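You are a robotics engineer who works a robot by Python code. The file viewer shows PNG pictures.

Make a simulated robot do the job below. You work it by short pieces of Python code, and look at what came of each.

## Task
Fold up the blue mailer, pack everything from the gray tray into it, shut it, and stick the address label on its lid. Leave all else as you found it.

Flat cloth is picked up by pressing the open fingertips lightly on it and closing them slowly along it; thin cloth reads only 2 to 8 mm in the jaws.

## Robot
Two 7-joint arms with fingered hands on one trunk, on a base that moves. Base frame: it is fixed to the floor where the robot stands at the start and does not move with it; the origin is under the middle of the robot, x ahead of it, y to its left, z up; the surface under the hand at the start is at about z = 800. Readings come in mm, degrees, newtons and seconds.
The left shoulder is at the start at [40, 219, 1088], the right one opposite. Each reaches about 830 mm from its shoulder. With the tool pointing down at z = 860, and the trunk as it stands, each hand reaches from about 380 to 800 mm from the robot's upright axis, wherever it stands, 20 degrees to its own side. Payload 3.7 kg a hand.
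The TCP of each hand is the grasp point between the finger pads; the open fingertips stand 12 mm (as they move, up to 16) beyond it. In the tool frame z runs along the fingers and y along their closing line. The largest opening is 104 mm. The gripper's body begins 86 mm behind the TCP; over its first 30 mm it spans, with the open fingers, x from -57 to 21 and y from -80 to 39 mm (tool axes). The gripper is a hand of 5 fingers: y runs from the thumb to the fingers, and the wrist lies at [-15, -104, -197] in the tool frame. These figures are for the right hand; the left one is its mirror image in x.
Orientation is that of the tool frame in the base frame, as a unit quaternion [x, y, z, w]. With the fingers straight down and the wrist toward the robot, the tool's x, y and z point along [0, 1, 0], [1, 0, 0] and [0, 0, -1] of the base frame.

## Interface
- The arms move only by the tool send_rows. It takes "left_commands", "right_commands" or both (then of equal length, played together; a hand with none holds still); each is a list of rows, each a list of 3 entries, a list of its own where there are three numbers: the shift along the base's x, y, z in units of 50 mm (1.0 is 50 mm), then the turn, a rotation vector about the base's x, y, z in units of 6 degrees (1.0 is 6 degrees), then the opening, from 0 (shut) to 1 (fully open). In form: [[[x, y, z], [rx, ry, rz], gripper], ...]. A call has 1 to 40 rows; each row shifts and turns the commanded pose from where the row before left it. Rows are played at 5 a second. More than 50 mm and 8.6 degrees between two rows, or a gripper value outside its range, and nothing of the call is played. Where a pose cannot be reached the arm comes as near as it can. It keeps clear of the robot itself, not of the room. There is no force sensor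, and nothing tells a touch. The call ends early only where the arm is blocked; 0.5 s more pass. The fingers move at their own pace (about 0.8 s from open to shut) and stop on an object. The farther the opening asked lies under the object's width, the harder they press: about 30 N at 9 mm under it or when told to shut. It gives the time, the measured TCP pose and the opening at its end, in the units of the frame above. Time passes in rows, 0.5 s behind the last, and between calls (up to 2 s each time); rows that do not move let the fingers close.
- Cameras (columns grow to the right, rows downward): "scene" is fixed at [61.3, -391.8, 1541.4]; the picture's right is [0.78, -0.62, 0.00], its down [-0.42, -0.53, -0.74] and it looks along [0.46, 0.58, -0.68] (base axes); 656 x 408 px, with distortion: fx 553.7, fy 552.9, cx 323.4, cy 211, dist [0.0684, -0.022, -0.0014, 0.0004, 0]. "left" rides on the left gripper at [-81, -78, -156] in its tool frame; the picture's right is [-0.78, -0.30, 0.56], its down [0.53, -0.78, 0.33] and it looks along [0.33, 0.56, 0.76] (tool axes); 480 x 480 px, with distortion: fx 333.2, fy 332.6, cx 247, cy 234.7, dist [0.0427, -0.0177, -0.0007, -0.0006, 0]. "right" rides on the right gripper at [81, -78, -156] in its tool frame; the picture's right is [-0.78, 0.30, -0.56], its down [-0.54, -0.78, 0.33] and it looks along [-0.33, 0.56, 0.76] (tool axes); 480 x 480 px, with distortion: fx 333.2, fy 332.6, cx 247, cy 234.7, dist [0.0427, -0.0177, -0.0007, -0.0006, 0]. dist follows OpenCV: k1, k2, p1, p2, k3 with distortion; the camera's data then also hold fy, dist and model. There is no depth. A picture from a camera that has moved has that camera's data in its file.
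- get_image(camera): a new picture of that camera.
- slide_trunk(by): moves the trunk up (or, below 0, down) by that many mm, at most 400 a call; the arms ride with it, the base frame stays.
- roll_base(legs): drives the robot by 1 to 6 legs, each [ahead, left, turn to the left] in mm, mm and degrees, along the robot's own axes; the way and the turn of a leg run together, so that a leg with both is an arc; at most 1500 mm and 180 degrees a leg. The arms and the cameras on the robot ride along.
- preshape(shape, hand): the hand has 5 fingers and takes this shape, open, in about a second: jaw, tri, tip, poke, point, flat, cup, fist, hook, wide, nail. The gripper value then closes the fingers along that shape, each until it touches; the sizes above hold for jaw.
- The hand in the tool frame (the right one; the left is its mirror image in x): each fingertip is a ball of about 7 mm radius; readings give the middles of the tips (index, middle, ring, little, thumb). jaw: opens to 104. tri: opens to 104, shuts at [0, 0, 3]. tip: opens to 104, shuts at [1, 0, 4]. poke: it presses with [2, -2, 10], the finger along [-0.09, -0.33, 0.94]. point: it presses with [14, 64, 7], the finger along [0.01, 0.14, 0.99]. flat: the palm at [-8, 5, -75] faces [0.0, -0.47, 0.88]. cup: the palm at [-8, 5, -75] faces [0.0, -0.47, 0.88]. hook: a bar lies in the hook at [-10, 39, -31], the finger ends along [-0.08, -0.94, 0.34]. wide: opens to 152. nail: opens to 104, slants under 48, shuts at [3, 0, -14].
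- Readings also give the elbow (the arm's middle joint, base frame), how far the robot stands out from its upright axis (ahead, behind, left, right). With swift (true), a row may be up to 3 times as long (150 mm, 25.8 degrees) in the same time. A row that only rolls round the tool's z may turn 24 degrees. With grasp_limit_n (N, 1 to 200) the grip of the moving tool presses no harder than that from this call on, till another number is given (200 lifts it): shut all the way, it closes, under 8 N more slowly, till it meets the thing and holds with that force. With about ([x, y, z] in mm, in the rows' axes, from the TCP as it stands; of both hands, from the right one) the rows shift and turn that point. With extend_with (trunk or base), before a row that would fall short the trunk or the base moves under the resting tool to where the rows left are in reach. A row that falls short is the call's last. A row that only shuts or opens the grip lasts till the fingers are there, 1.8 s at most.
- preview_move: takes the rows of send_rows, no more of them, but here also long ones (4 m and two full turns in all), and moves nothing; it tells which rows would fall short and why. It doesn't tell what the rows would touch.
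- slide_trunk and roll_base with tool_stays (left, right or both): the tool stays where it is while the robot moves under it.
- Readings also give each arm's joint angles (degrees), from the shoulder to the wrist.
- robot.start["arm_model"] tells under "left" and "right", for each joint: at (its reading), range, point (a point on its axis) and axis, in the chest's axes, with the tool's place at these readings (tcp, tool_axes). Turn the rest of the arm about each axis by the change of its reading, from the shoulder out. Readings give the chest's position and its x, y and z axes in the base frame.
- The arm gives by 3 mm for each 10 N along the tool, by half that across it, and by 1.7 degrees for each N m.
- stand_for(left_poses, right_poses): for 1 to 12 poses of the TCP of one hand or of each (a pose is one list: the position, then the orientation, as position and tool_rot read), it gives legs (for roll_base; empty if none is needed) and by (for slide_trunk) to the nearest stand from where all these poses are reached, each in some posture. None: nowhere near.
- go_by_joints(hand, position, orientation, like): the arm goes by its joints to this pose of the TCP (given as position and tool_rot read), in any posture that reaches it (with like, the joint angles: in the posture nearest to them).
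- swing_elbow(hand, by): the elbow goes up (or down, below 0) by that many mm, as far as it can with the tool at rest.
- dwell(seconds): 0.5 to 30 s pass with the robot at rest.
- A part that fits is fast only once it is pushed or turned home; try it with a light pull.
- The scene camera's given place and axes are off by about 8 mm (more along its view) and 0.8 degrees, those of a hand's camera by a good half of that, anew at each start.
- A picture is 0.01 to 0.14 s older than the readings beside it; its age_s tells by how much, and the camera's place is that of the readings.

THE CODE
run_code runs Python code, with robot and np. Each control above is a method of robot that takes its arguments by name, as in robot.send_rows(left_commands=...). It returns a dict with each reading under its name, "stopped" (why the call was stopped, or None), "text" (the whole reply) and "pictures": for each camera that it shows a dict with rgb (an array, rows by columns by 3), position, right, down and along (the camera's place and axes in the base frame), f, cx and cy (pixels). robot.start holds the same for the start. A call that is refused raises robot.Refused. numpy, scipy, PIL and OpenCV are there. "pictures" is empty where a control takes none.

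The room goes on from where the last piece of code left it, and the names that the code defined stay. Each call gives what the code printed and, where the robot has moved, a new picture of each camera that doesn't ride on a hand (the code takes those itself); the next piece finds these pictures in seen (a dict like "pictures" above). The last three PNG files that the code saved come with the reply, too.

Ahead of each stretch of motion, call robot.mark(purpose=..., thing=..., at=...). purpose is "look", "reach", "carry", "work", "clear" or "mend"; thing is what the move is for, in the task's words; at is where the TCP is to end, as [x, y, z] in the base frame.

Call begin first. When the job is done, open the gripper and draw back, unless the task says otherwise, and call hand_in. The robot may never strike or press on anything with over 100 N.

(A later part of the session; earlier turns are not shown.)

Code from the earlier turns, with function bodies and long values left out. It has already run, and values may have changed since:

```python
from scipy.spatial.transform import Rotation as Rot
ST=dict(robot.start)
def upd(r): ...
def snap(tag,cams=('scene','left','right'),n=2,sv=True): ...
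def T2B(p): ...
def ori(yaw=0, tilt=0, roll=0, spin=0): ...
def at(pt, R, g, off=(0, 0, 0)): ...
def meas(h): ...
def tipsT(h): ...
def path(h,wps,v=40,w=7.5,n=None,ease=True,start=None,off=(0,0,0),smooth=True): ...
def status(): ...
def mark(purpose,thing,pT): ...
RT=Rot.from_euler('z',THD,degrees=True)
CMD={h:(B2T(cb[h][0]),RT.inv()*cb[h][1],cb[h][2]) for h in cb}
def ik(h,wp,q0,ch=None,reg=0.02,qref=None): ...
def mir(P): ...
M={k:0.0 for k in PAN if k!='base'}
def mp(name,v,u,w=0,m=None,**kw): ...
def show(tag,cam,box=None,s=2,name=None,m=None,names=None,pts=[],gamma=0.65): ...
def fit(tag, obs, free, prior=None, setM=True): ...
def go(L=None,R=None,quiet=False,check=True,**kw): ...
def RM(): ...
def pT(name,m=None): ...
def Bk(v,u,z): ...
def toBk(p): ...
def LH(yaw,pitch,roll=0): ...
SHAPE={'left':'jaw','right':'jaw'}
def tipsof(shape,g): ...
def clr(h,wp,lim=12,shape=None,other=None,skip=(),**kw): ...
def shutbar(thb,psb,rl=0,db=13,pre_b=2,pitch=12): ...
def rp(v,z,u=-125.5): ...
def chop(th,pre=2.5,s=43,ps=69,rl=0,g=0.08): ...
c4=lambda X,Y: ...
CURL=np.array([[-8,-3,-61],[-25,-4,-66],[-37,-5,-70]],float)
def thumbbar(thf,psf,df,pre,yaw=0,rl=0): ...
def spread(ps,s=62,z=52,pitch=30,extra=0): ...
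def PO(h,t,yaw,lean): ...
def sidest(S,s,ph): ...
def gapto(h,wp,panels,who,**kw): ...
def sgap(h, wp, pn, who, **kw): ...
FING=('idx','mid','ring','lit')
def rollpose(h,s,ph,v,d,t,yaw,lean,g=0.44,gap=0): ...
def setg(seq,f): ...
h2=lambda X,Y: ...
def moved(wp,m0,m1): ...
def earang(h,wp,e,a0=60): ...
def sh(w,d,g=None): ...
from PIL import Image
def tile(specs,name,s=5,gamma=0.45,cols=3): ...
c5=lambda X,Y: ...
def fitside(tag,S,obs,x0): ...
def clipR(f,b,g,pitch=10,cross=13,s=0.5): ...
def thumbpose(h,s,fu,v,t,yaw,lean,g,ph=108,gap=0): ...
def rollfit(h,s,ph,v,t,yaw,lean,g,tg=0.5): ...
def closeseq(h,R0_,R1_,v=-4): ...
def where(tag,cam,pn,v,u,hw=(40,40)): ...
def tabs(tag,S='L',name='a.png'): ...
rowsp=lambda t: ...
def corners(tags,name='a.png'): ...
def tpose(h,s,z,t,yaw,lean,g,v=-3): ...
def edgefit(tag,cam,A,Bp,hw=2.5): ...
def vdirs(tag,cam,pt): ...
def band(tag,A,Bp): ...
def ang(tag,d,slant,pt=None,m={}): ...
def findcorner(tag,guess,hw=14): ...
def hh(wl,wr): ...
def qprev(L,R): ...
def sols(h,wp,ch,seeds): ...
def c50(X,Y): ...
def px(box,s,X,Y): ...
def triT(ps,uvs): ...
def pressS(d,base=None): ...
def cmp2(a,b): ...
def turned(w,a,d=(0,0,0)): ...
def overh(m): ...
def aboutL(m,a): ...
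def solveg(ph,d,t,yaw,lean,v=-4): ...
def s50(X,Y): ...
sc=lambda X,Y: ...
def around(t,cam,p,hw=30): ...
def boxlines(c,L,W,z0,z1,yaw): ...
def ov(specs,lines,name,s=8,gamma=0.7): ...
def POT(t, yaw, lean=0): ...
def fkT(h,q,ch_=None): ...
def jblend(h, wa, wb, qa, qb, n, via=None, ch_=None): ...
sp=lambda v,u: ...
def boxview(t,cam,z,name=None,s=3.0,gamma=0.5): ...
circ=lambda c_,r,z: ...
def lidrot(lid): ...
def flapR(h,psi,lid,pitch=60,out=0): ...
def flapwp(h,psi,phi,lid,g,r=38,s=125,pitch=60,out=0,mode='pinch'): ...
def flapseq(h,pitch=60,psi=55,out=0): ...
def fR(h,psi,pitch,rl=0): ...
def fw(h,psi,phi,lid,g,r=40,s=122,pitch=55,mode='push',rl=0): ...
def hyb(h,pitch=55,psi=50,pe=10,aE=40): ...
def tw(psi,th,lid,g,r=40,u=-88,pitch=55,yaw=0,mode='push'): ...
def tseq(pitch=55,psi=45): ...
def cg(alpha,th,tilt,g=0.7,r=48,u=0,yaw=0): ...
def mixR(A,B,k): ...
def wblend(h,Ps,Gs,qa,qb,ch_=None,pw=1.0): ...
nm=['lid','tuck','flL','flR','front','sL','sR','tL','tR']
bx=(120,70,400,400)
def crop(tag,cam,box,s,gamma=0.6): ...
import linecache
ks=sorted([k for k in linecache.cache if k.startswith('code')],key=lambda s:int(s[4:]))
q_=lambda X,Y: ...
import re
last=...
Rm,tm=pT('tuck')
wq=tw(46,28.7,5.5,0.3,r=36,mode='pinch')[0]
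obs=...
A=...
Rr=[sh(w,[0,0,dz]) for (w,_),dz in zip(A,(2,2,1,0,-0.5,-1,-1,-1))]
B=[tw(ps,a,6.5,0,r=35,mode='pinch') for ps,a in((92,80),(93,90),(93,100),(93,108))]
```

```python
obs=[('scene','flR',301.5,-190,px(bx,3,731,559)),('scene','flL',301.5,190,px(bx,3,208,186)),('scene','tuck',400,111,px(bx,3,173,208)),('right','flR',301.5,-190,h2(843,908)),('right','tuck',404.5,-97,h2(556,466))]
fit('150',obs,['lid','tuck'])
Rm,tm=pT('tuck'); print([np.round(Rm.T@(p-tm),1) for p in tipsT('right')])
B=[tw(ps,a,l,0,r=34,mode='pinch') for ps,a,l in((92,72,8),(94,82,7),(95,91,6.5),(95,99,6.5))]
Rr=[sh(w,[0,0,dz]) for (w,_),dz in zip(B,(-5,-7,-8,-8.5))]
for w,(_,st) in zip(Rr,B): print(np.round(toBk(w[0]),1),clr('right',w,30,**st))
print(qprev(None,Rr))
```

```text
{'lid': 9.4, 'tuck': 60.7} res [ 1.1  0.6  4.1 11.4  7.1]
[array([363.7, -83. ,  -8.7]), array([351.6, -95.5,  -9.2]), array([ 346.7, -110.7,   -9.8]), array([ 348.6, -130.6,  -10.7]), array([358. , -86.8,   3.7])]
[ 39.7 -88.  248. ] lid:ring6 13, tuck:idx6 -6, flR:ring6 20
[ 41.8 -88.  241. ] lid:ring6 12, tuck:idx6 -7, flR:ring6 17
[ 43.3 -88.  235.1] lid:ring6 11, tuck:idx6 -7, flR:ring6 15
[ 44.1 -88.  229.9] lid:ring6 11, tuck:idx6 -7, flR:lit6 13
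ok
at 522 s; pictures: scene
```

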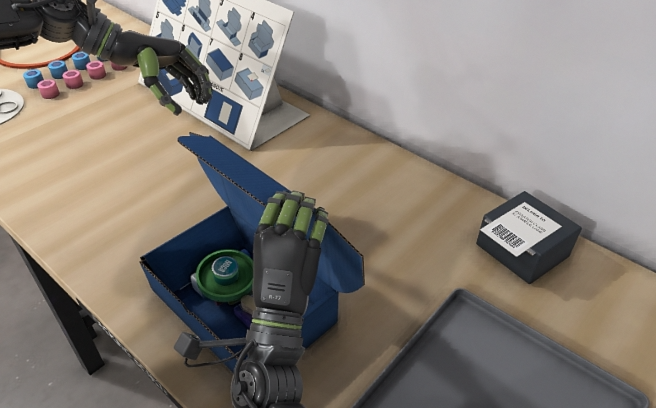

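```python
B=[tw(ps,a,l,0,r=31,mode='pinch') for ps,a,l in((92,72,8.5),(94,82,7.5),(95,91,7),(95,99,7))]
Rr=[sh(w,[0,0,dz]) for (w,_),dz in zip(B,(-5,-7,-8,-8.5))]
mark('work','mailer lid (tuck flap)',Rr[-1][0])
go(None,Rr)
snap('151',sv=False)
M.update(lid=7,tuck=99)
print(ST['right_fingertips'])
show('151','scene',bx,3,'a.png',names=nm)
show('151','left',(200,150,480,480),3,'b.png',names=nm)
show('151','right',None,2,'c.png',names=nm);
```

```text
t 523.3 stopped None base [-184.6, -15.0, 11.6] chest z 1088.7
left T [ 80.3 115.4 250.1] dev [-2.   4.8  0.2] rot [-0.1  0.3  0. ] w 42.4 q [127, 43, -144, 64, -4, 45, 172]
    idx [107.9 105.9 251.7] mid [109.9 119.4 239. ] thumb [ 51.7 115.3 248.3] tool [-6.7, 28.1, 4.3] [0.1, -28.6, 2.7]
right T [  -3.9 -182.   240.1] dev [-3.  -0.2  9.9] rot [-0.5 -1.8 -0.6] w 4.3 q [54, 39, -78, 106, -91, -53, 135]
    idx [  -5.4 -174.6  251.5] mid [   4.7 -188.6  252.2] thumb [  -4.4 -181.1  240.1] tool [6.3, 11.6, 3.4] [1.0, 0.1, 0.0]
[[6.3, 11.6, 3.4], [-10.8, 10.9, 5.3], [-29.2, 9.4, 0.6], [-43.2, 7.9, -12.4], [1.0, 0.1, 0.0]]
at 523 s; pictures: scene, a.png, b.png, c.png
```

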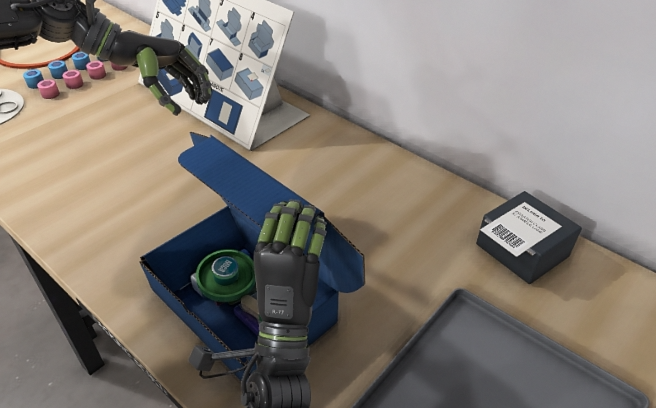

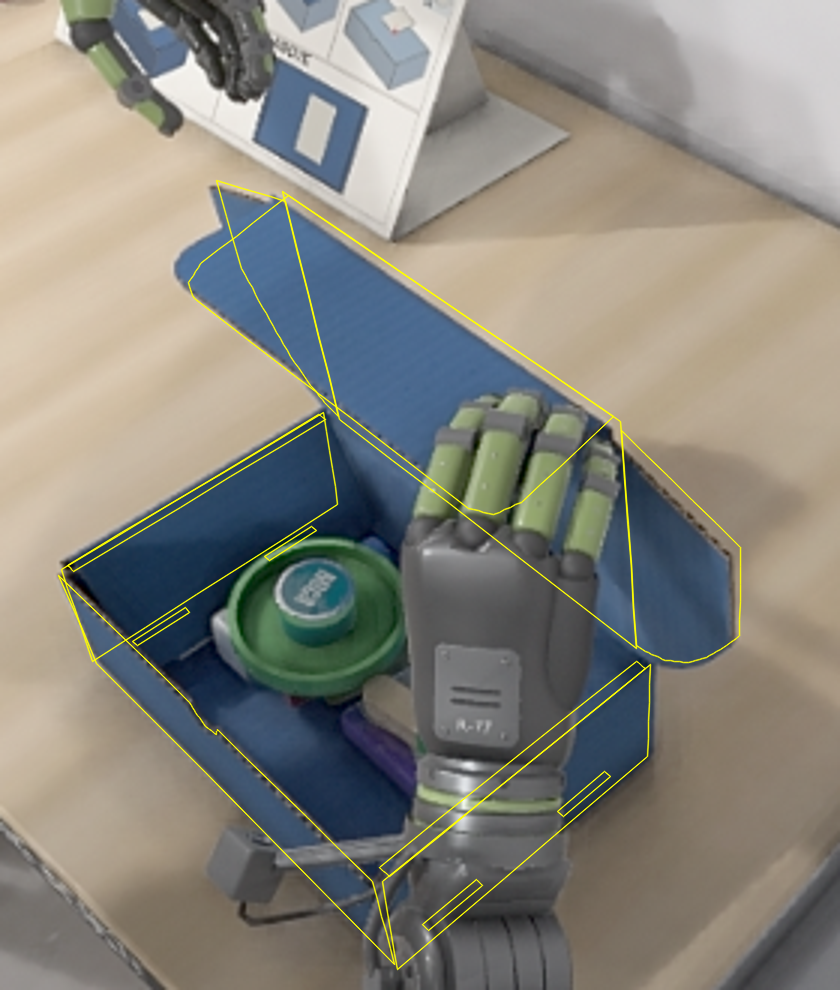

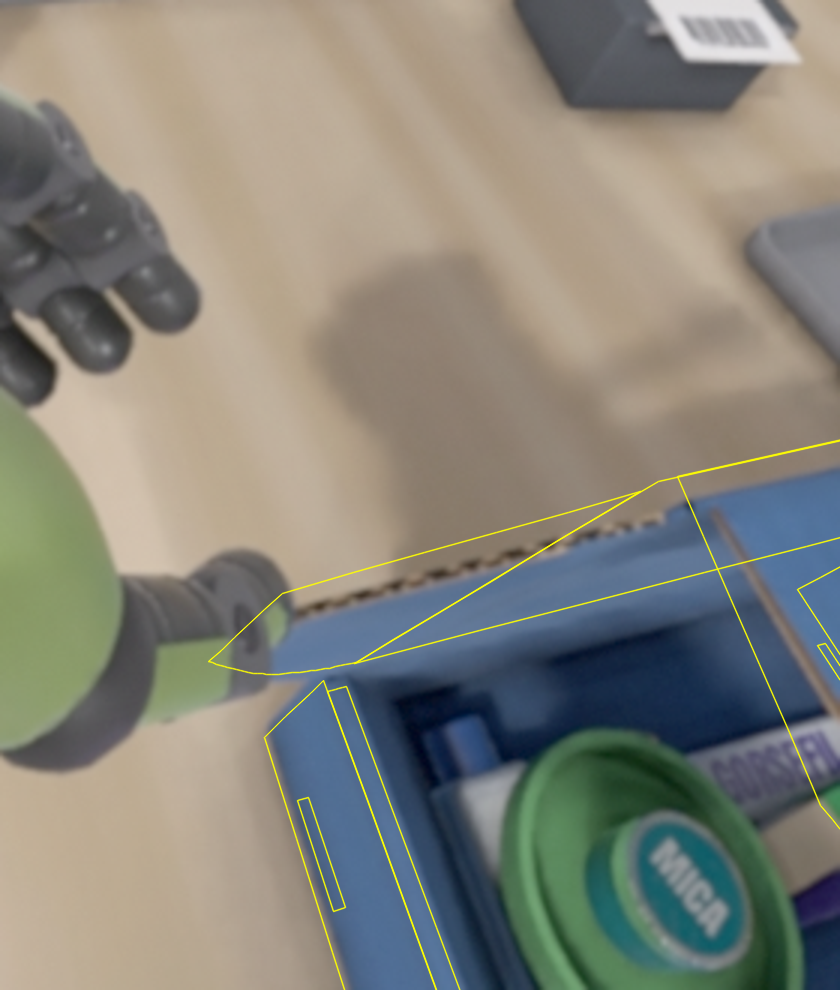

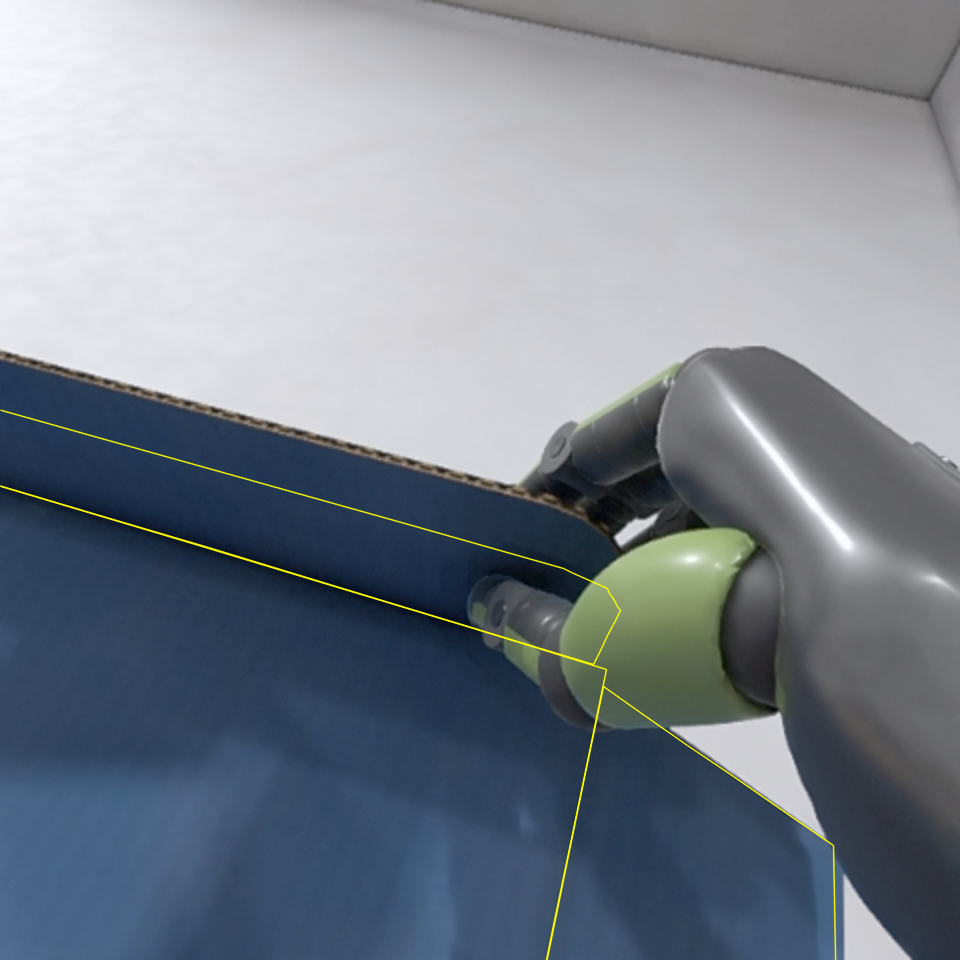

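```python
obs=[('scene','flR',301.5,-190,px(bx,3,733,557)),('scene','flL',301.5,190,px(bx,3,210,186)),('scene','tuck',400,111,px(bx,3,174,266))]
fit('151',obs,['lid','tuck'])
DIG=FING+('th',)
def beak(h,pn,v,u,R,gap=0,g=0.0,**st):
    p=mp(pn,v,u,0,**st); n=mp(pn,v,u,-1,**st)-p; o=25; ref=np.array([0,4,4.])
    for k in range(25): o-=0.8*(gapto(h,at(p+n*o,R,g,ref),[pn],DIG,**st)-gap)
    return at(p+n*o,R,g,ref)
for yaw,pitch in[(0,70),(-15,70),(-30,70),(0,85),(-25,85)]:
    RL=RM()*Rot.from_euler('z',yaw,degrees=True)*RM().inv()*LH(0,pitch,0)
    S=[(beak('left','tuck',331+57,78,RL,gap=gp,tuck=a,lid=8.5),dict(tuck=a,lid=8.5)) for a,gp in((80,22),(80,0),(100,0),(122,0))]
    L=path('left',[(Bk(70,160,290),mixR(CMD['left'][1],RL,0.5),0.1)]+[w for w,_ in S],v=30)
    print(yaw,pitch,qprev(L,None),[ (np.round(toBk(w[0])).tolist(),clr('left',w,8,**st)) for w,st in S[1:]])
    q=np.array(ST['left_joint angles'],float)
    for w in L: q,e,el,wr=ik('left',w,q,None,0.02)
    print('   ',np.round(q),round(e,1))
```

```text
{'lid': 8.6, 'tuck': 85.5} res [1.3 0.8 0.9]
0 70 left hand would fall short: row 2, 3, 4, 5, 6, 7 (row 2: joint 3, 7 at its end (1 is at the shoulder); short by 27.0 mm and 4.0 degrees; another postu [([11.0, 79.0, 266.0], 'tuck:ring6 -0'), ([9.0, 79.0, 247.0], 'tuck:ring6 0'), ([13.0, 79.0, 226.0], 'tuck:ring6 0')]
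    [ 137.   37. -147.   92.  -15.   27.  172.] 76.4
-15 70 left hand would fall short: row 3, 4, 5, 6 (row 3: joint 3, 7 at its end (1 is at the shoulder); short by 28.0 mm and 5.0 degrees; another posture of  [([12.0, 80.0, 266.0], 'tuck:ring6 0'), ([9.0, 80.0, 249.0], 'tuck:ring6 0'), ([11.0, 80.0, 229.0], 'tuck:ring6 0')]
    [ 139.   34. -147.   91.  -19.   33.  172.] 28.8
-30 70 ok [([13.0, 81.0, 266.0], 'tuck:ring6 -0'), ([9.0, 81.0, 251.0], 'tuck:ring6 0'), ([9.0, 81.0, 233.0], 'tuck:lit6 -0')]
    [ 139.   34. -145.   88.  -18.   41.  164.] 0.0
0 85 left hand would fall short: row 2, 3, 4, 5, 6, 7 (row 2: joint 3, 7 at its end (1 is at the shoulder); short by 26.0 mm and 6.0 degrees; another postu [([11.0, 78.0, 262.0], 'tuck:mid6 -0'), ([10.0, 78.0, 243.0], 'tuck:mid6 -0'), ([16.0, 78.0, 223.0], 'tuck:mid6 -0')]
    [ 137.   30. -147.   84.  -23.   36.  172.] 103.6
-25 85 left hand would fall short: row 5, 6, 9 (row 5: joint 3, 7 at its end (1 is at the shoulder); short by 23.0 mm and 5.0 degrees; another posture of the [([12.0, 80.0, 262.0], 'tuck:mid6 -0'), ([10.0, 80.0, 244.0], 'tuck:mid6 -0'), ([13.0, 80.0, 227.0], 'tuck:ring6 0')]
    [ 142.   29. -147.   92.  -31.   35.  172.] 20.8
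at 523 s; pictures: scene
```

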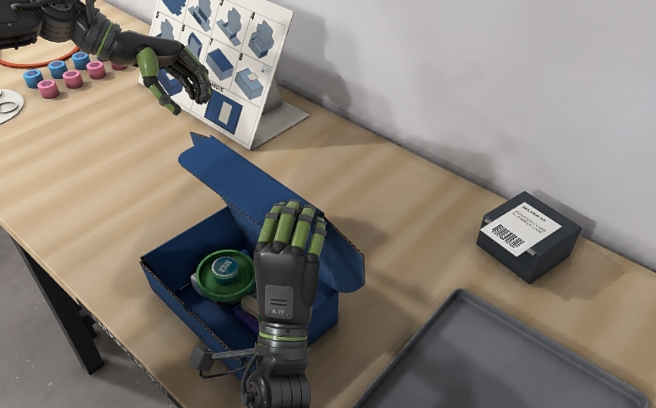

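```python
qa=ik('left',CMD['left'],np.array(ST['left_joint angles'],float),None,0.03)[0]
def jsweep(h,qa,wb,qb0,n=12,verbose=True):
    qb,e,_,_=ik(h,wb,np.array(qb0,float),None,0.03); a=fkT(h,qa)[0]; out=[]
    for f in np.linspace(0,1,n+1):
        p,R=fkT(h,qa+(qb-qa)*f); d=wb[0]-a; t=np.clip((p-a)@d/max(d@d,1e-6),0,1); dist=np.linalg.norm(p-a-t*d)
        out.append((np.round(p).astype(int).tolist(),round(dist),clr(h,(p,R,0.2),60)))
    print('qb',np.round(qb),round(e,1))
    if verbose:
        for o in out: print('   ',o)
    return qb
RL=LH(0,80,0)
jsweep('left',qa,(Bk(15,110,330),RL,0),[90,40,-70,80,70,-80,50])
jsweep('left',qa,(Bk(-10,200,320),LH(0,65,0),0),[90,40,-70,80,70,-80,50]);
```

```text
qb [103.  40. -64.  91.  79. -92.  48.] 0.0
    ([82, 111, 250], 0, 'flL:th6 30')
    ([113, 76, 289], 57, '')
    ([138, 52, 328], 105, '')
    ([157, 39, 362], 143, '')
    ([170, 35, 388], 170, '')
    ([177, 35, 403], 184, '')
    ([177, 37, 406], 186, '')
    ([169, 38, 399], 176, '')
    ([151, 35, 386], 154, '')
    ([123, 29, 368], 124, '')
    ([85, 22, 351], 87, '')
    ([38, 17, 338], 45, '')
    ([-15, 18, 330], 0, '')
qb [ 94.  58. -56.  92.  92. -84.  39.] 0.0
    ([82, 111, 250], 0, 'flL:th6 30')
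    ([111, 83, 287], 54, '')
    ([134, 70, 324], 99, '')
    ([153, 71, 355], 133, '')
    ([166, 81, 377], 155, '')
    ([173, 96, 388], 165, '')
    ([172, 111, 386], 163, '')
    ([162, 121, 377], 150, '')
    ([142, 125, 362], 127, '')
    ([112, 122, 346], 98, '')
    ([72, 117, 333], 66, '')
    ([23, 111, 324], 32, '')
    ([-32, 110, 320], 0, '')
at 523 s; pictures: none, as the robot has not moved
```

```python
wJ=(Bk(5,135,320),LH(0,76,0),0.4)
qb=jsweep('left',qa,wJ,[90,45,-65,85,80,-85,45])
mark('work','mailer lid (tuck flap)',CMD['right'][0]+[0,0,7])
go(None,[sh(CMD['right'],(0,0,7))],quiet=True)
def gbj(h,w,like):
    r=upd(robot.go_by_joints(hand=h,position=[float(x) for x in T2B(w[0])],orientation=[float(x) for x in (RT*w[1]).as_quat()],like=[float(x) for x in like]))
    CMD[h]=(w[0],w[1],CMD[h][2]); print(r['text'][:300]); status()
mark('reach','mailer lid (tuck flap)',wJ[0])
gbj('left',wJ,qb)
snap('152');
```

```text
qb [ 99.  46. -61.  94.  82. -90.  47.] 0.0
    ([82, 111, 250], 0, 'flL:th6 30')
    ([112, 77, 286], 57, '')
    ([135, 55, 323], 104, '')
    ([154, 45, 356], 140, '')
    ([166, 43, 380], 165, '')
    ([173, 47, 393], 178, '')
    ([172, 52, 395], 177, '')
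    ([164, 55, 387], 165, '')
    ([145, 54, 373], 144, '')
    ([116, 50, 356], 114, '')
    ([78, 45, 340], 80, '')
    ([30, 42, 328], 41, '')
    ([-23, 44, 320], 0, '')
time_s: 528.2
left_position: [290.0, 276.7, 1119.7]
left_tool_rot: [0.655, 0.746, -0.08, 0.091]
left_gripper_width: 42.3
left_shape: jaw
left_fingertips: [[-6.7, 28.1, 4.3], [11.2, 28.0, 4.2], [28.1, 28.8, -0.6], [43.0, 31.2, -13.0], [0.1, -28.6, 2.7]]
left_joint angles: [103.2, 47.8, -66.5, 94.5, 8
t 528.2 stopped None base [-184.6, -15.0, 11.6] chest z 1089.9
left T [-23.3  44.5 320. ] dev [-0.5  0.7  0. ] rot [0.1 0.  0.1] w 42.3 q [103, 48, -66, 94, 85, -87, 48]
    idx [  4.1  34.7 317.4] mid [  5.4  52.1 313.2] thumb [-51.9  46.3 317.4] tool [-6.7, 28.1, 4.3] [0.1, -28.6, 2.7]
right T [  -3.1 -181.2  242.3] dev [-2.2  0.5  5.1] rot [-0.5 -1.3 -0.5] w 4.1 q [56, 40, -78, 106, -89, -53, 134]
    idx [  -4.2 -173.6  255.3] mid [   5.6 -187.8  254.3] thumb [  -3.6 -180.4  242.3] tool [6.2, 13.2, 4.0] [1.0, 0.1, 0.0]
at 528 s; pictures: scene, scene.png, left.png, right.png
```

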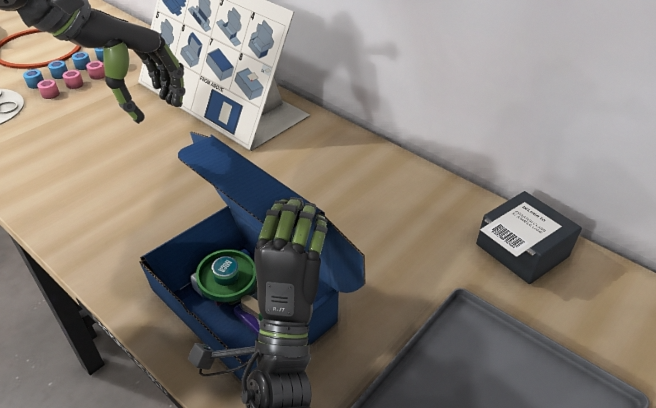

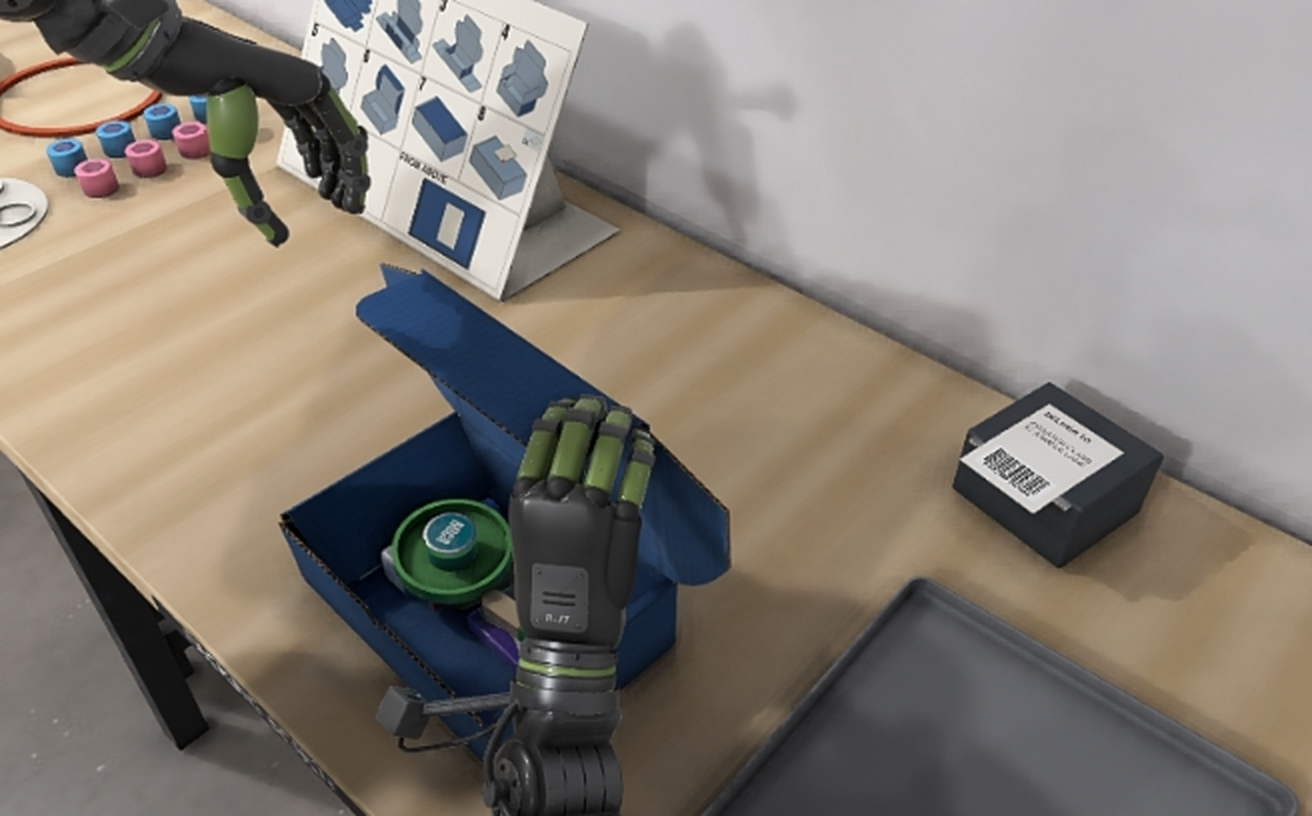

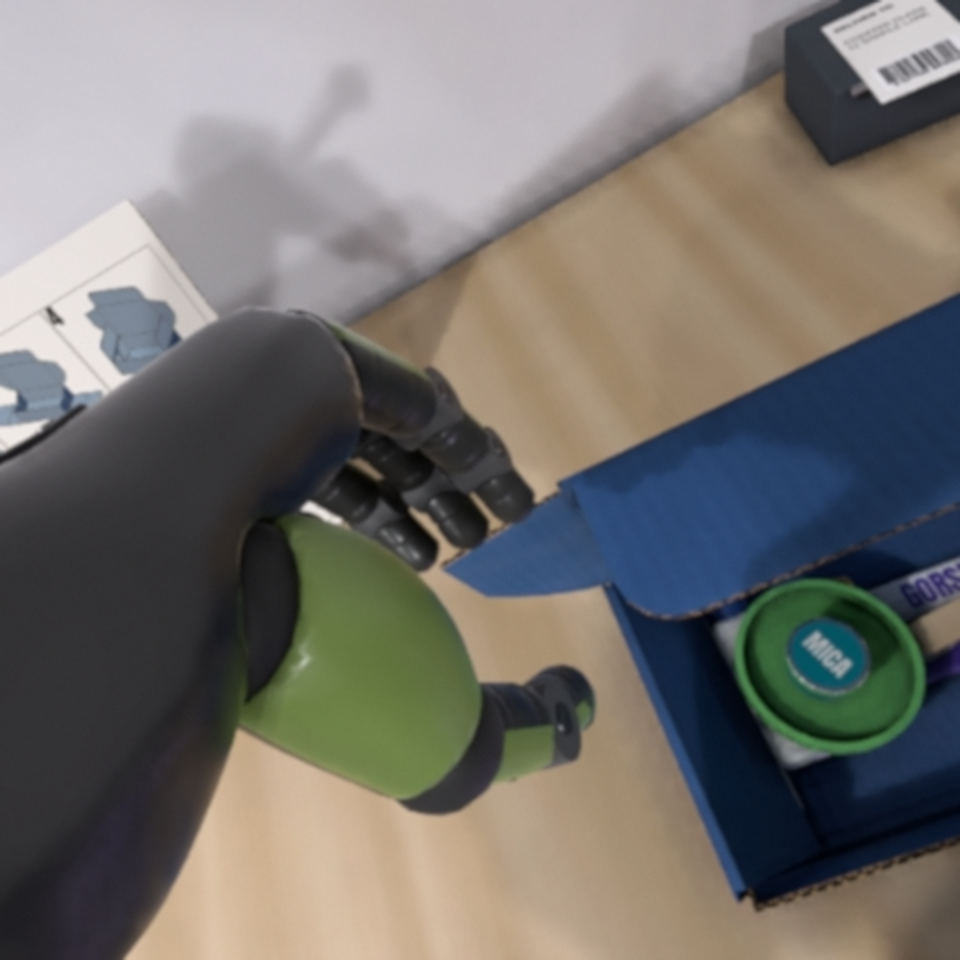

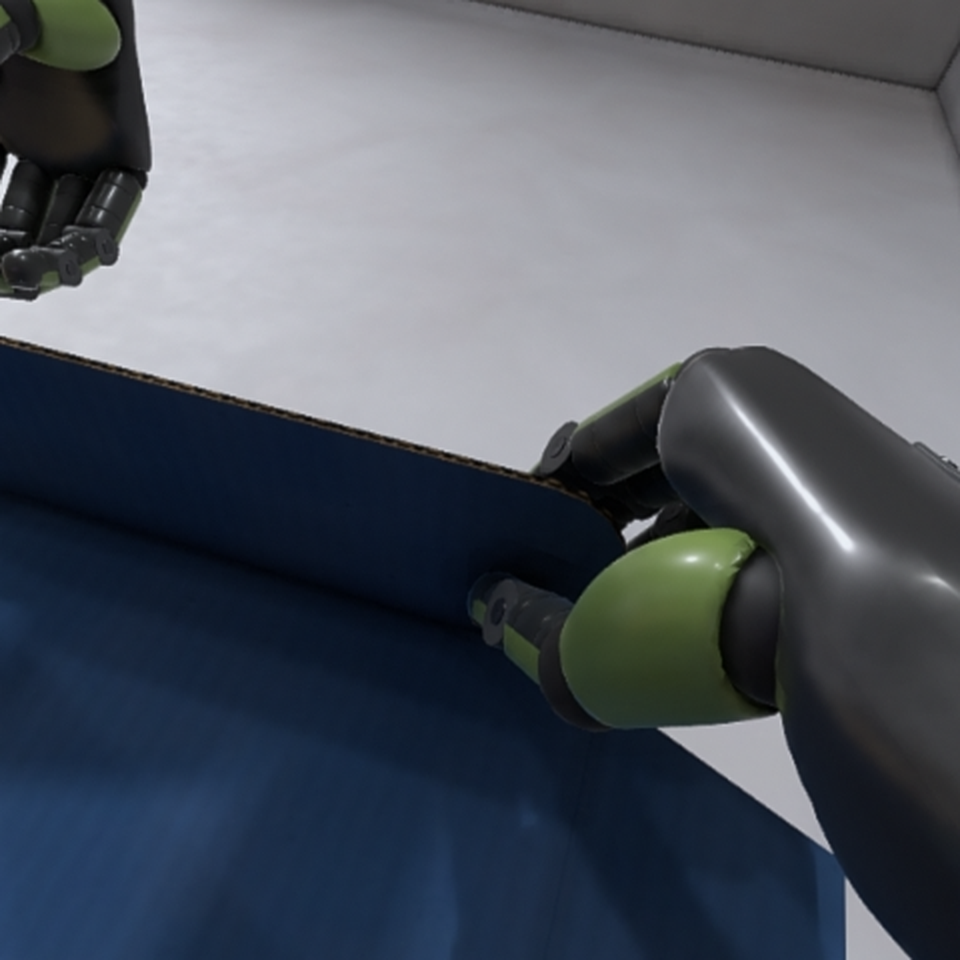

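```python
obs=[('left','lid',331,120.5,h2(560,483)),('left','flL',301.5,190,h2(441,568)),('left','tuck',404.5,95,h2(688,616)),('scene','flR',301.5,-190,h2(729,512)),('scene','flL',301.5,190,h2(380,264)),('scene','tuck',400,111,h2(356,306))]
fit('152',obs,['lid','tuck'])
def fing(h,pn,v,u,R,gap=0,g=0.08,**st):
    p=mp(pn,v,u,0,**st); n=mp(pn,v,u,-1,**st)-p; o=25; t=tipsof('jaw',g); ref=(t[0]+t[1])/2*[-1 if h=='left' else 1,1,1]
    for k in range(25): o-=0.8*(gapto(h,at(p+n*o,R,g,ref),[pn],DIG,**st)-gap)
    return at(p+n*o,R,g,ref)
RL=LH(0,84,0); a0=M['tuck']; lz=M['lid']
w1=fing('left','tuck',331+54,72,RL,gap=22,tuck=a0); w2=fing('left','tuck',331+54,72,RL,gap=0,tuck=a0+5)
L=path('left',[w1],v=30)+path('left',[w2],v=10,start=w1,n=3,ease=False)
for w in L: print(np.round(toBk(w[0])),round(w[2],2),clr('left',w,15,other=CMD['right']))
P=[(fing('left','tuck',331+54,72,RL,tuck=a,lid=lz),a) for a in(95,108,122)]
for w,a in P: print(a,np.round(toBk(w[0])),clr('left',w,15,tuck=a))
print(qprev(L+[w for w,_ in P],None))
# right: open and draw back along the tool
wr=meas('right'); wr=(wr[0]+[0,0,1],CMD['right'][1],0.0)
Ro=[(wr[0],wr[1],0.15),(wr[0]-wr[1].apply([0,0,8]),wr[1],0.32),(wr[0]-wr[1].apply([0,0,35]),wr[1],0.4),(wr[0]-wr[1].apply([0,0,70]),wr[1],0.4)]
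for w in Ro: print(np.round(toBk(w[0])),clr('right',w,25,other=w2,tuck=a0+5))
print(qprev(None,Ro))
```

```text
{'lid': 9.0, 'tuck': 76.8} res [2.8 3.4 2.1 1.5 0.9 2.7]
[  6. 125. 315.] 0.35 
[  7. 102. 303.] 0.24 
[  8.  80. 292.] 0.13 
[  9.  70. 287.] 0.08 
[  8.  70. 278.] 0.08 tuck:th6 13
[  6.  70. 269.] 0.08 tuck:mid6 4
[  5.  70. 260.] 0.08 tuck:mid6 -5
95 [  4.  70. 248.] tuck:mid6 0
108 [  6.  70. 235.] tuck:mid6 -0
122 [ 11.  70. 223.] tuck:mid6 -0
ok
[ 43. -88. 243.] lid:ring6 12, tuck:idx6 4, flR:ring6 20
[ 37. -92. 243.] lid:ring6 23, tuck:idx6 12
[  15. -108.  241.] tuck:idx6 13
[ -14. -128.  238.] tuck:idx6 20
ok
at 528 s; pictures: scene
```

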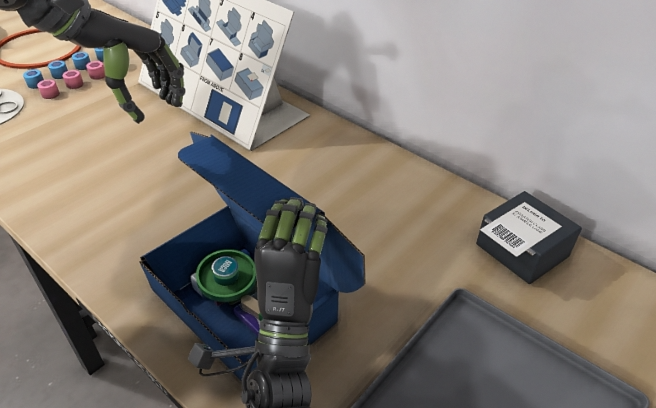

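```python
L2=[sh(w,(0,0,-1)) for w in L]+[sh(w2,(0,0,-3))]*4
R2=[CMD['right']]*(len(L)-1)+[(CMD['right'][0]+[0,0,3],CMD['right'][1],0.0)]+Ro
print(len(L2),len(R2))
mark('work','mailer lid (tuck flap)',w2[0])
go(L2,R2)
snap('153',sv=False); M['tuck']=a0+7
show('153','scene',bx,3,'a.png',names=nm)
show('153','left',None,2,'b.png',names=nm)
show('153','right',None,2,'c.png',names=nm); print(ST['left_fingertips'])
```

```text
11 11
t 531.5 stopped None base [-184.6, -15.0, 11.6] chest z 1089.0
left T [-27.1 -21.1 258.4] dev [ 1.  -0.1  1.3] rot [ 0.2 -0.   0.2] w 8.8 q [100, 40, -72, 102, 74, -88, 59]
    idx [-16.2 -27.8 254.5] mid [-14.6 -11.4 253.2] thumb [-39.4 -20.9 255.8] tool [-5.4, 11.4, 4.5] [-0.6, -12.3, 2.7]
right T [ -66.1 -215.9  235.9] dev [-2.7  0.6 -2.4] rot [-0.3 -0.2 -0.2] w 41.5 q [50, 50, -78, 120, -90, -56, 131]
    idx [ -68.2 -208.4  263. ] mid [ -59.7 -222.5  264.5] thumb [ -60.6 -215.   208.5] tool [6.0, 27.3, 3.9] [-0.4, -27.8, 3.2]
[[-5.4, 11.4, 4.5], [11.1, 11.6, 4.1], [28.2, 12.0, 0.3], [41.7, 14.4, -12.2], [-0.6, -12.3, 2.7]]
at 532 s; pictures: scene, a.png, b.png, c.png
```

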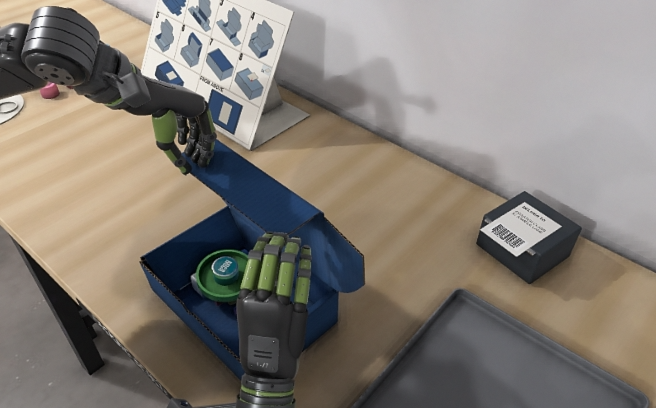

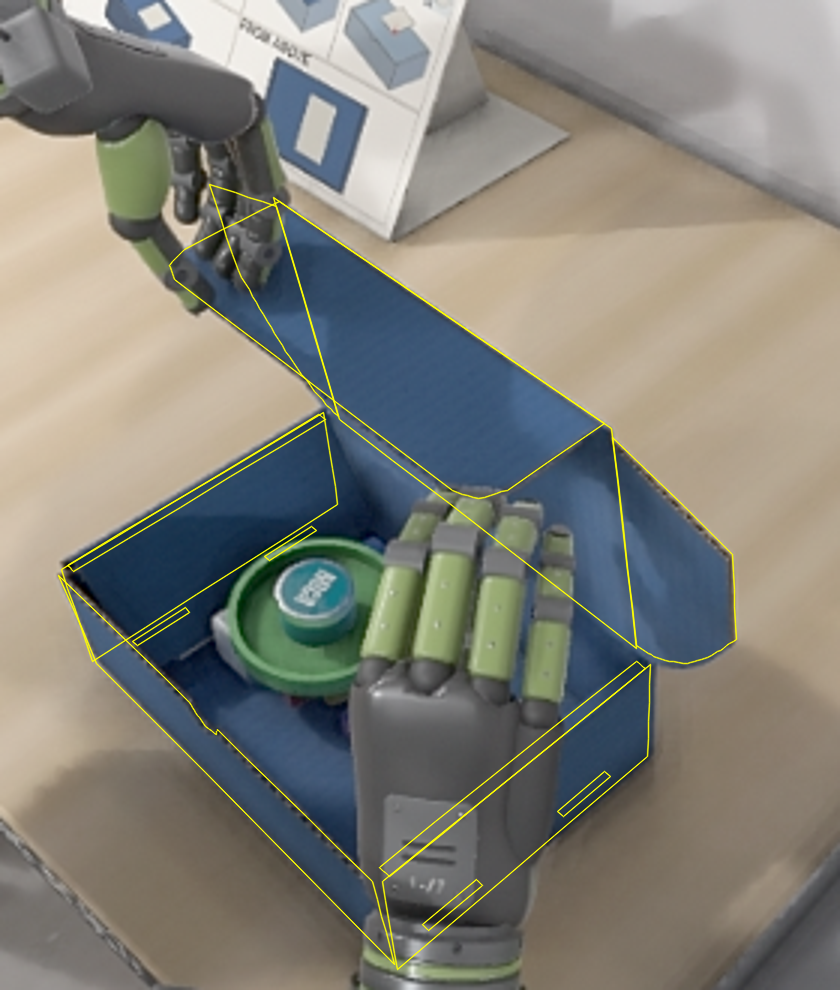

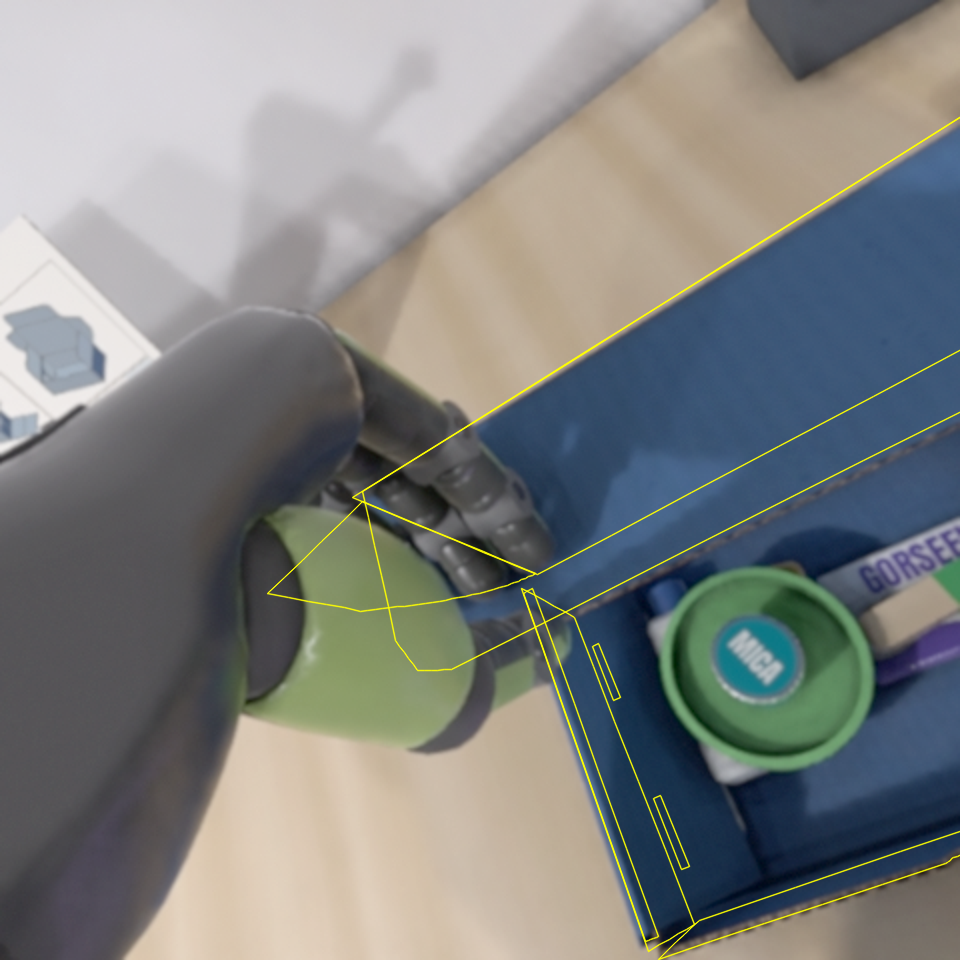

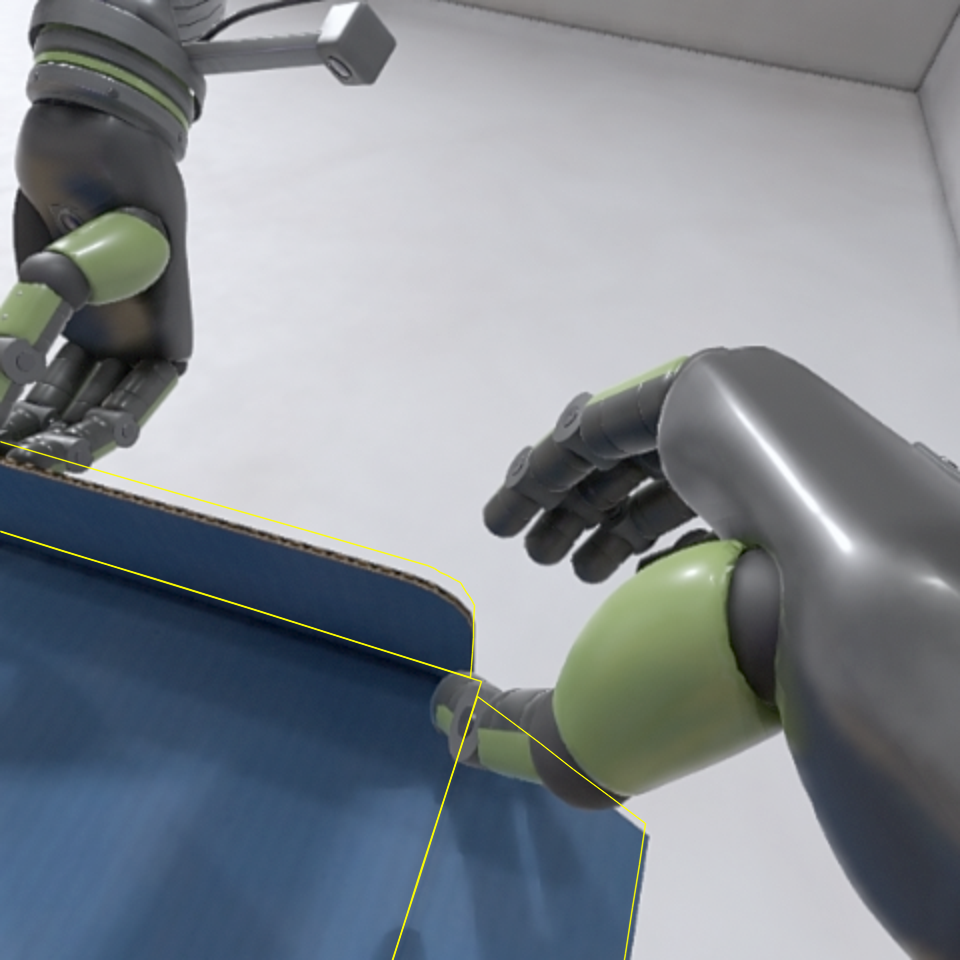

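```python
im=[boxview('153','left',z,None,3.0,0.4) for z in(3,27,50)]
Image.fromarray(im[0]).save('a.png'); Image.fromarray(im[1]).save('b.png'); Image.fromarray(im[2]).save('c.png')
print(CURL)
```

```text
[[ -8.  -3. -61.]
 [-25.  -4. -66.]
 [-37.  -5. -70.]]
at 532 s; pictures: a.png, b.png, c.png
```

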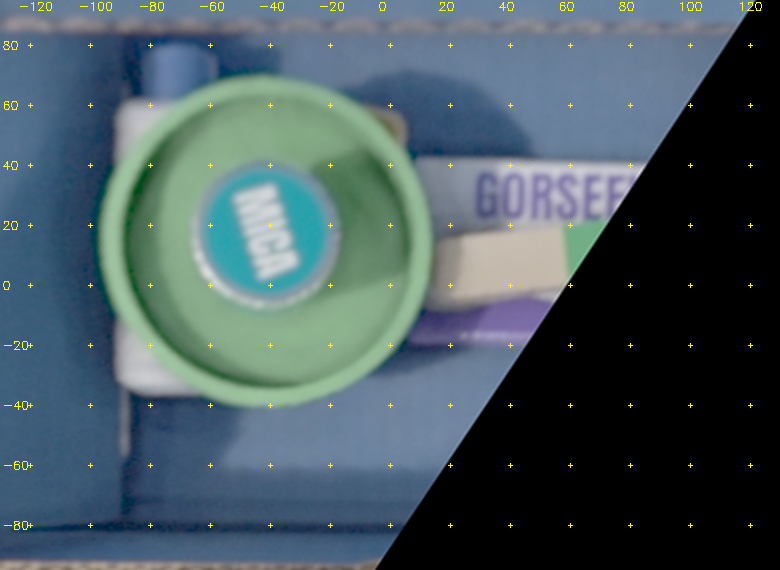

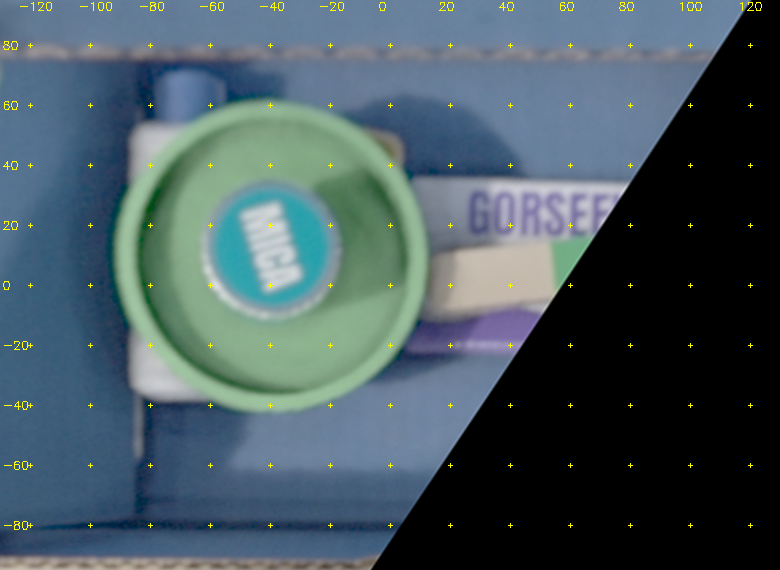

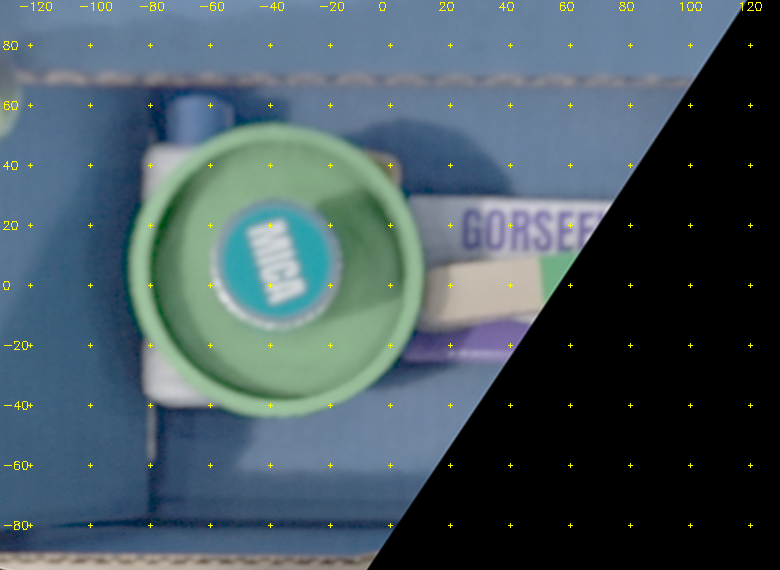

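```python
def RP(yaw,tilt,lean): return RM()*Rot.from_euler('y',-lean,degrees=True)*ori(yaw,tilt)
stt=dict(tuck=70,lid=5,tL=75,iL=77)
for yaw,tilt,lean in[(90,0,10),(90,10,10),(80,5,10),(80,15,12)]:
    R=RP(yaw,tilt,lean); g=0.5; tj=tipsof('jaw',g)
    w=at(Bk(-62,86,40),R,g,tj[4])
    print(yaw,tilt,lean,np.round(toBk(w[0])),np.round([toBk(w[0]+R.apply(t)) for t in tj]).tolist(),clr('right',w,14,other=(np.array([0,900,900.]),R,0),**stt))
    print('   ',sols('right',w,None,[[80,30,-80,80,50,-60,140],[80,30,-80,80,0,-60,140],[80,30,-80,80,-50,-60,140],[80,30,-80,80,30,80,-80]]))
```

```text
90 0 10 [-62. 120.  42.] [[-68.0, 153.0, 38.0], [-51.0, 153.0, 40.0], [-35.0, 154.0, 47.0], [-23.0, 153.0, 65.0], [-62.0, 86.0, 40.0]] front:th3 8, sL:mid6 12, tL:mid3 14, iL:th6 9
    [([82, 1, -89, 80, 76, -52, -8], 24, [-195, -351, 245]), ([76, 1, -81, 80, 71, -58, -10], 24, [-201, -349, 215]), ([113, -10, -130, 80, -50, 17, 158], 13, [-218, -295, 397]), ([95, -1, -106, 80, 91, -38, -6], 22, [-193, -343, 311])]
90 10 10 [-63. 119.  48.] [[-70.0, 152.0, 49.0], [-53.0, 152.0, 52.0], [-37.0, 153.0, 59.0], [-25.0, 149.0, 76.0], [-62.0, 86.0, 40.0]] front:th3 8, eFL:idx3 12, sL:mid4 8, tL:idx3 8, iL:th6 9
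    [([80, 7, -90, 86, 77, -41, -10], 30, [-197, -384, 235]), ([75, 7, -83, 86, 73, -46, -12], 30, [-203, -383, 208]), ([109, -3, -128, 86, -48, 8, 150], 19, [-207, -332, 383]), ([93, 5, -106, 86, 89, -27, -7], 28, [-192, -376, 300])]
80 5 10 [-57. 119.  46.] [[-57.0, 153.0, 46.0], [-41.0, 150.0, 48.0], [-25.0, 148.0, 55.0], [-14.0, 143.0, 73.0], [-62.0, 86.0, 40.0]] front:th3 7, eFL:lit6 13, sL:lit6 3, tL:lit5 3, iL:lit5 9
    [([90, 4, -101, 87, 70, -37, 15], 27, [-192, -367, 287]), ([84, 5, -94, 87, 67, -43, 12], 28, [-193, -371, 257]), ([78, 5, -87, 87, 63, -49, 8], 28, [-198, -372, 225]), ([89, 4, -101, 87, 70, -38, 15], 27, [-192, -368, 283])]
80 15 12 [-59. 118.  52.] [[-60.0, 151.0, 57.0], [-44.0, 148.0, 60.0], [-29.0, 145.0, 68.0], [-18.0, 138.0, 85.0], [-62.0, 86.0, 40.0]] front:th3 4, eFL:ring5 10, sL:lit6 1, tL:lit6 1, iL:lit6 5
    [([109, -1, -128, 94, 13, -11, 91], 19, [-205, -346, 381]), ([112, -4, -133, 94, -8, -11, 117], 14, [-212, -331, 398]), ([116, -7, -137, 94, -26, -12, 140], 10, [-220, -315, 412]), ([77, 11, -89, 94, 55, -38, 12], 34, [-203, -404, 217])]
at 532 s; pictures: none, as the robot has not moved
```

```python
RR=RP(90,-3,8); 
def rpin(ut,g,z=38): return at(Bk(-61,ut,z),RR,g,tipsof('jaw',g)[4])
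wO=rpin(87,0.48); wC=rpin(116,0.10)
for w in(wO,wC): print(np.round(toBk(w[0])),np.round([toBk(w[0]+RR.apply(t)) for t in tipsof('jaw',w[2])]).tolist())
SHAPE['left']='tip'
tt_=tipsof('tip',0.16)*[-1,1,1]; refL=(tt_[0]+tt_[4])/2
for v in(15,25,35):
  for pitch in(35,45,55):
    for yaw in(0,-12):
        w=at(Bk(v,126.5,89),LH(yaw,pitch,0),0.16,refL)
        print(v,pitch,yaw,hh(w,wO),hh(w,wC),clr('left',w,22,other=(np.array([0,-900,900.]),RR,0),skip=('tL','sL','iL','eBL','eFL'),tuck=70,lid=5))
SHAPE['left']='jaw'
```

```text
[-61. 120.  39.] [[-66.0, 152.0, 33.0], [-49.0, 152.0, 35.0], [-34.0, 153.0, 41.0], [-21.0, 153.0, 58.0], [-61.0, 87.0, 38.0]]
[-61. 129.  40.] [[-67.0, 141.0, 35.0], [-50.0, 141.0, 37.0], [-34.0, 143.0, 43.0], [-21.0, 145.0, 58.0], [-61.0, 116.0, 38.0]]
15 35 0 (-5, 'th4', 'lit2') (-7, 'th3', 'lit1') 
15 35 -12 (1, 'th4', 'lit2') (1, 'th4', 'lit2') flL:idx0 17
15 45 0 (-6, 'th3', 'lit1') (-11, 'th2', 'lit0') 
15 45 -12 (1, 'th4', 'lit1') (0, 'th2', 'lit0') flL:mid0 17
15 55 0 (-9, 'th3', 'lit0') (-11, 'th2', 'lit0') 
15 55 -12 (-1, 'th3', 'lit0') (-3, 'th2', 'lit0') flL:ring0 17
25 35 0 (4, 'th3', 'lit1') (1, 'th2', 'lit0') flL:idx0 19
25 35 -12 (11, 'th4', 'lit2') (11, 'th4', 'lit2') flL:idx0 7
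25 45 0 (3, 'th3', 'lit1') (-3, 'th2', 'lit0') flL:idx0 19
25 45 -12 (10, 'th4', 'lit2') (8, 'th2', 'lit0') flL:mid0 7
25 55 0 (0, 'th2', 'lit0') (-3, 'th2', 'lit0') flL:idx0 18
25 55 -12 (8, 'th3', 'lit0') (5, 'th2', 'lit0') flL:ring0 8
35 35 0 (13, 'th3', 'lit1') (10, 'th2', 'lit0') flL:idx0 9
35 35 -12 (21, 'th4', 'lit2') (21, 'th4', 'lit2') flL:idx0 -3
35 45 0 (11, 'th2', 'lit0') (7, 'th2', 'lit0') flL:idx0 9
35 45 -12 (20, 'th4', 'lit2') (18, 'th2', 'lit0') lid:idx4 22, flL:mid0 -3
35 55 0 (9, 'th2', 'lit0') (6, 'th2', 'lit0') flL:idx0 8
35 55 -12 (18, 'th2', 'lit0') (15, 'th2', 'lit0') lid:idx3 19, flL:mid0 -2
at 532 s; pictures: none, as the robot has not moved
```

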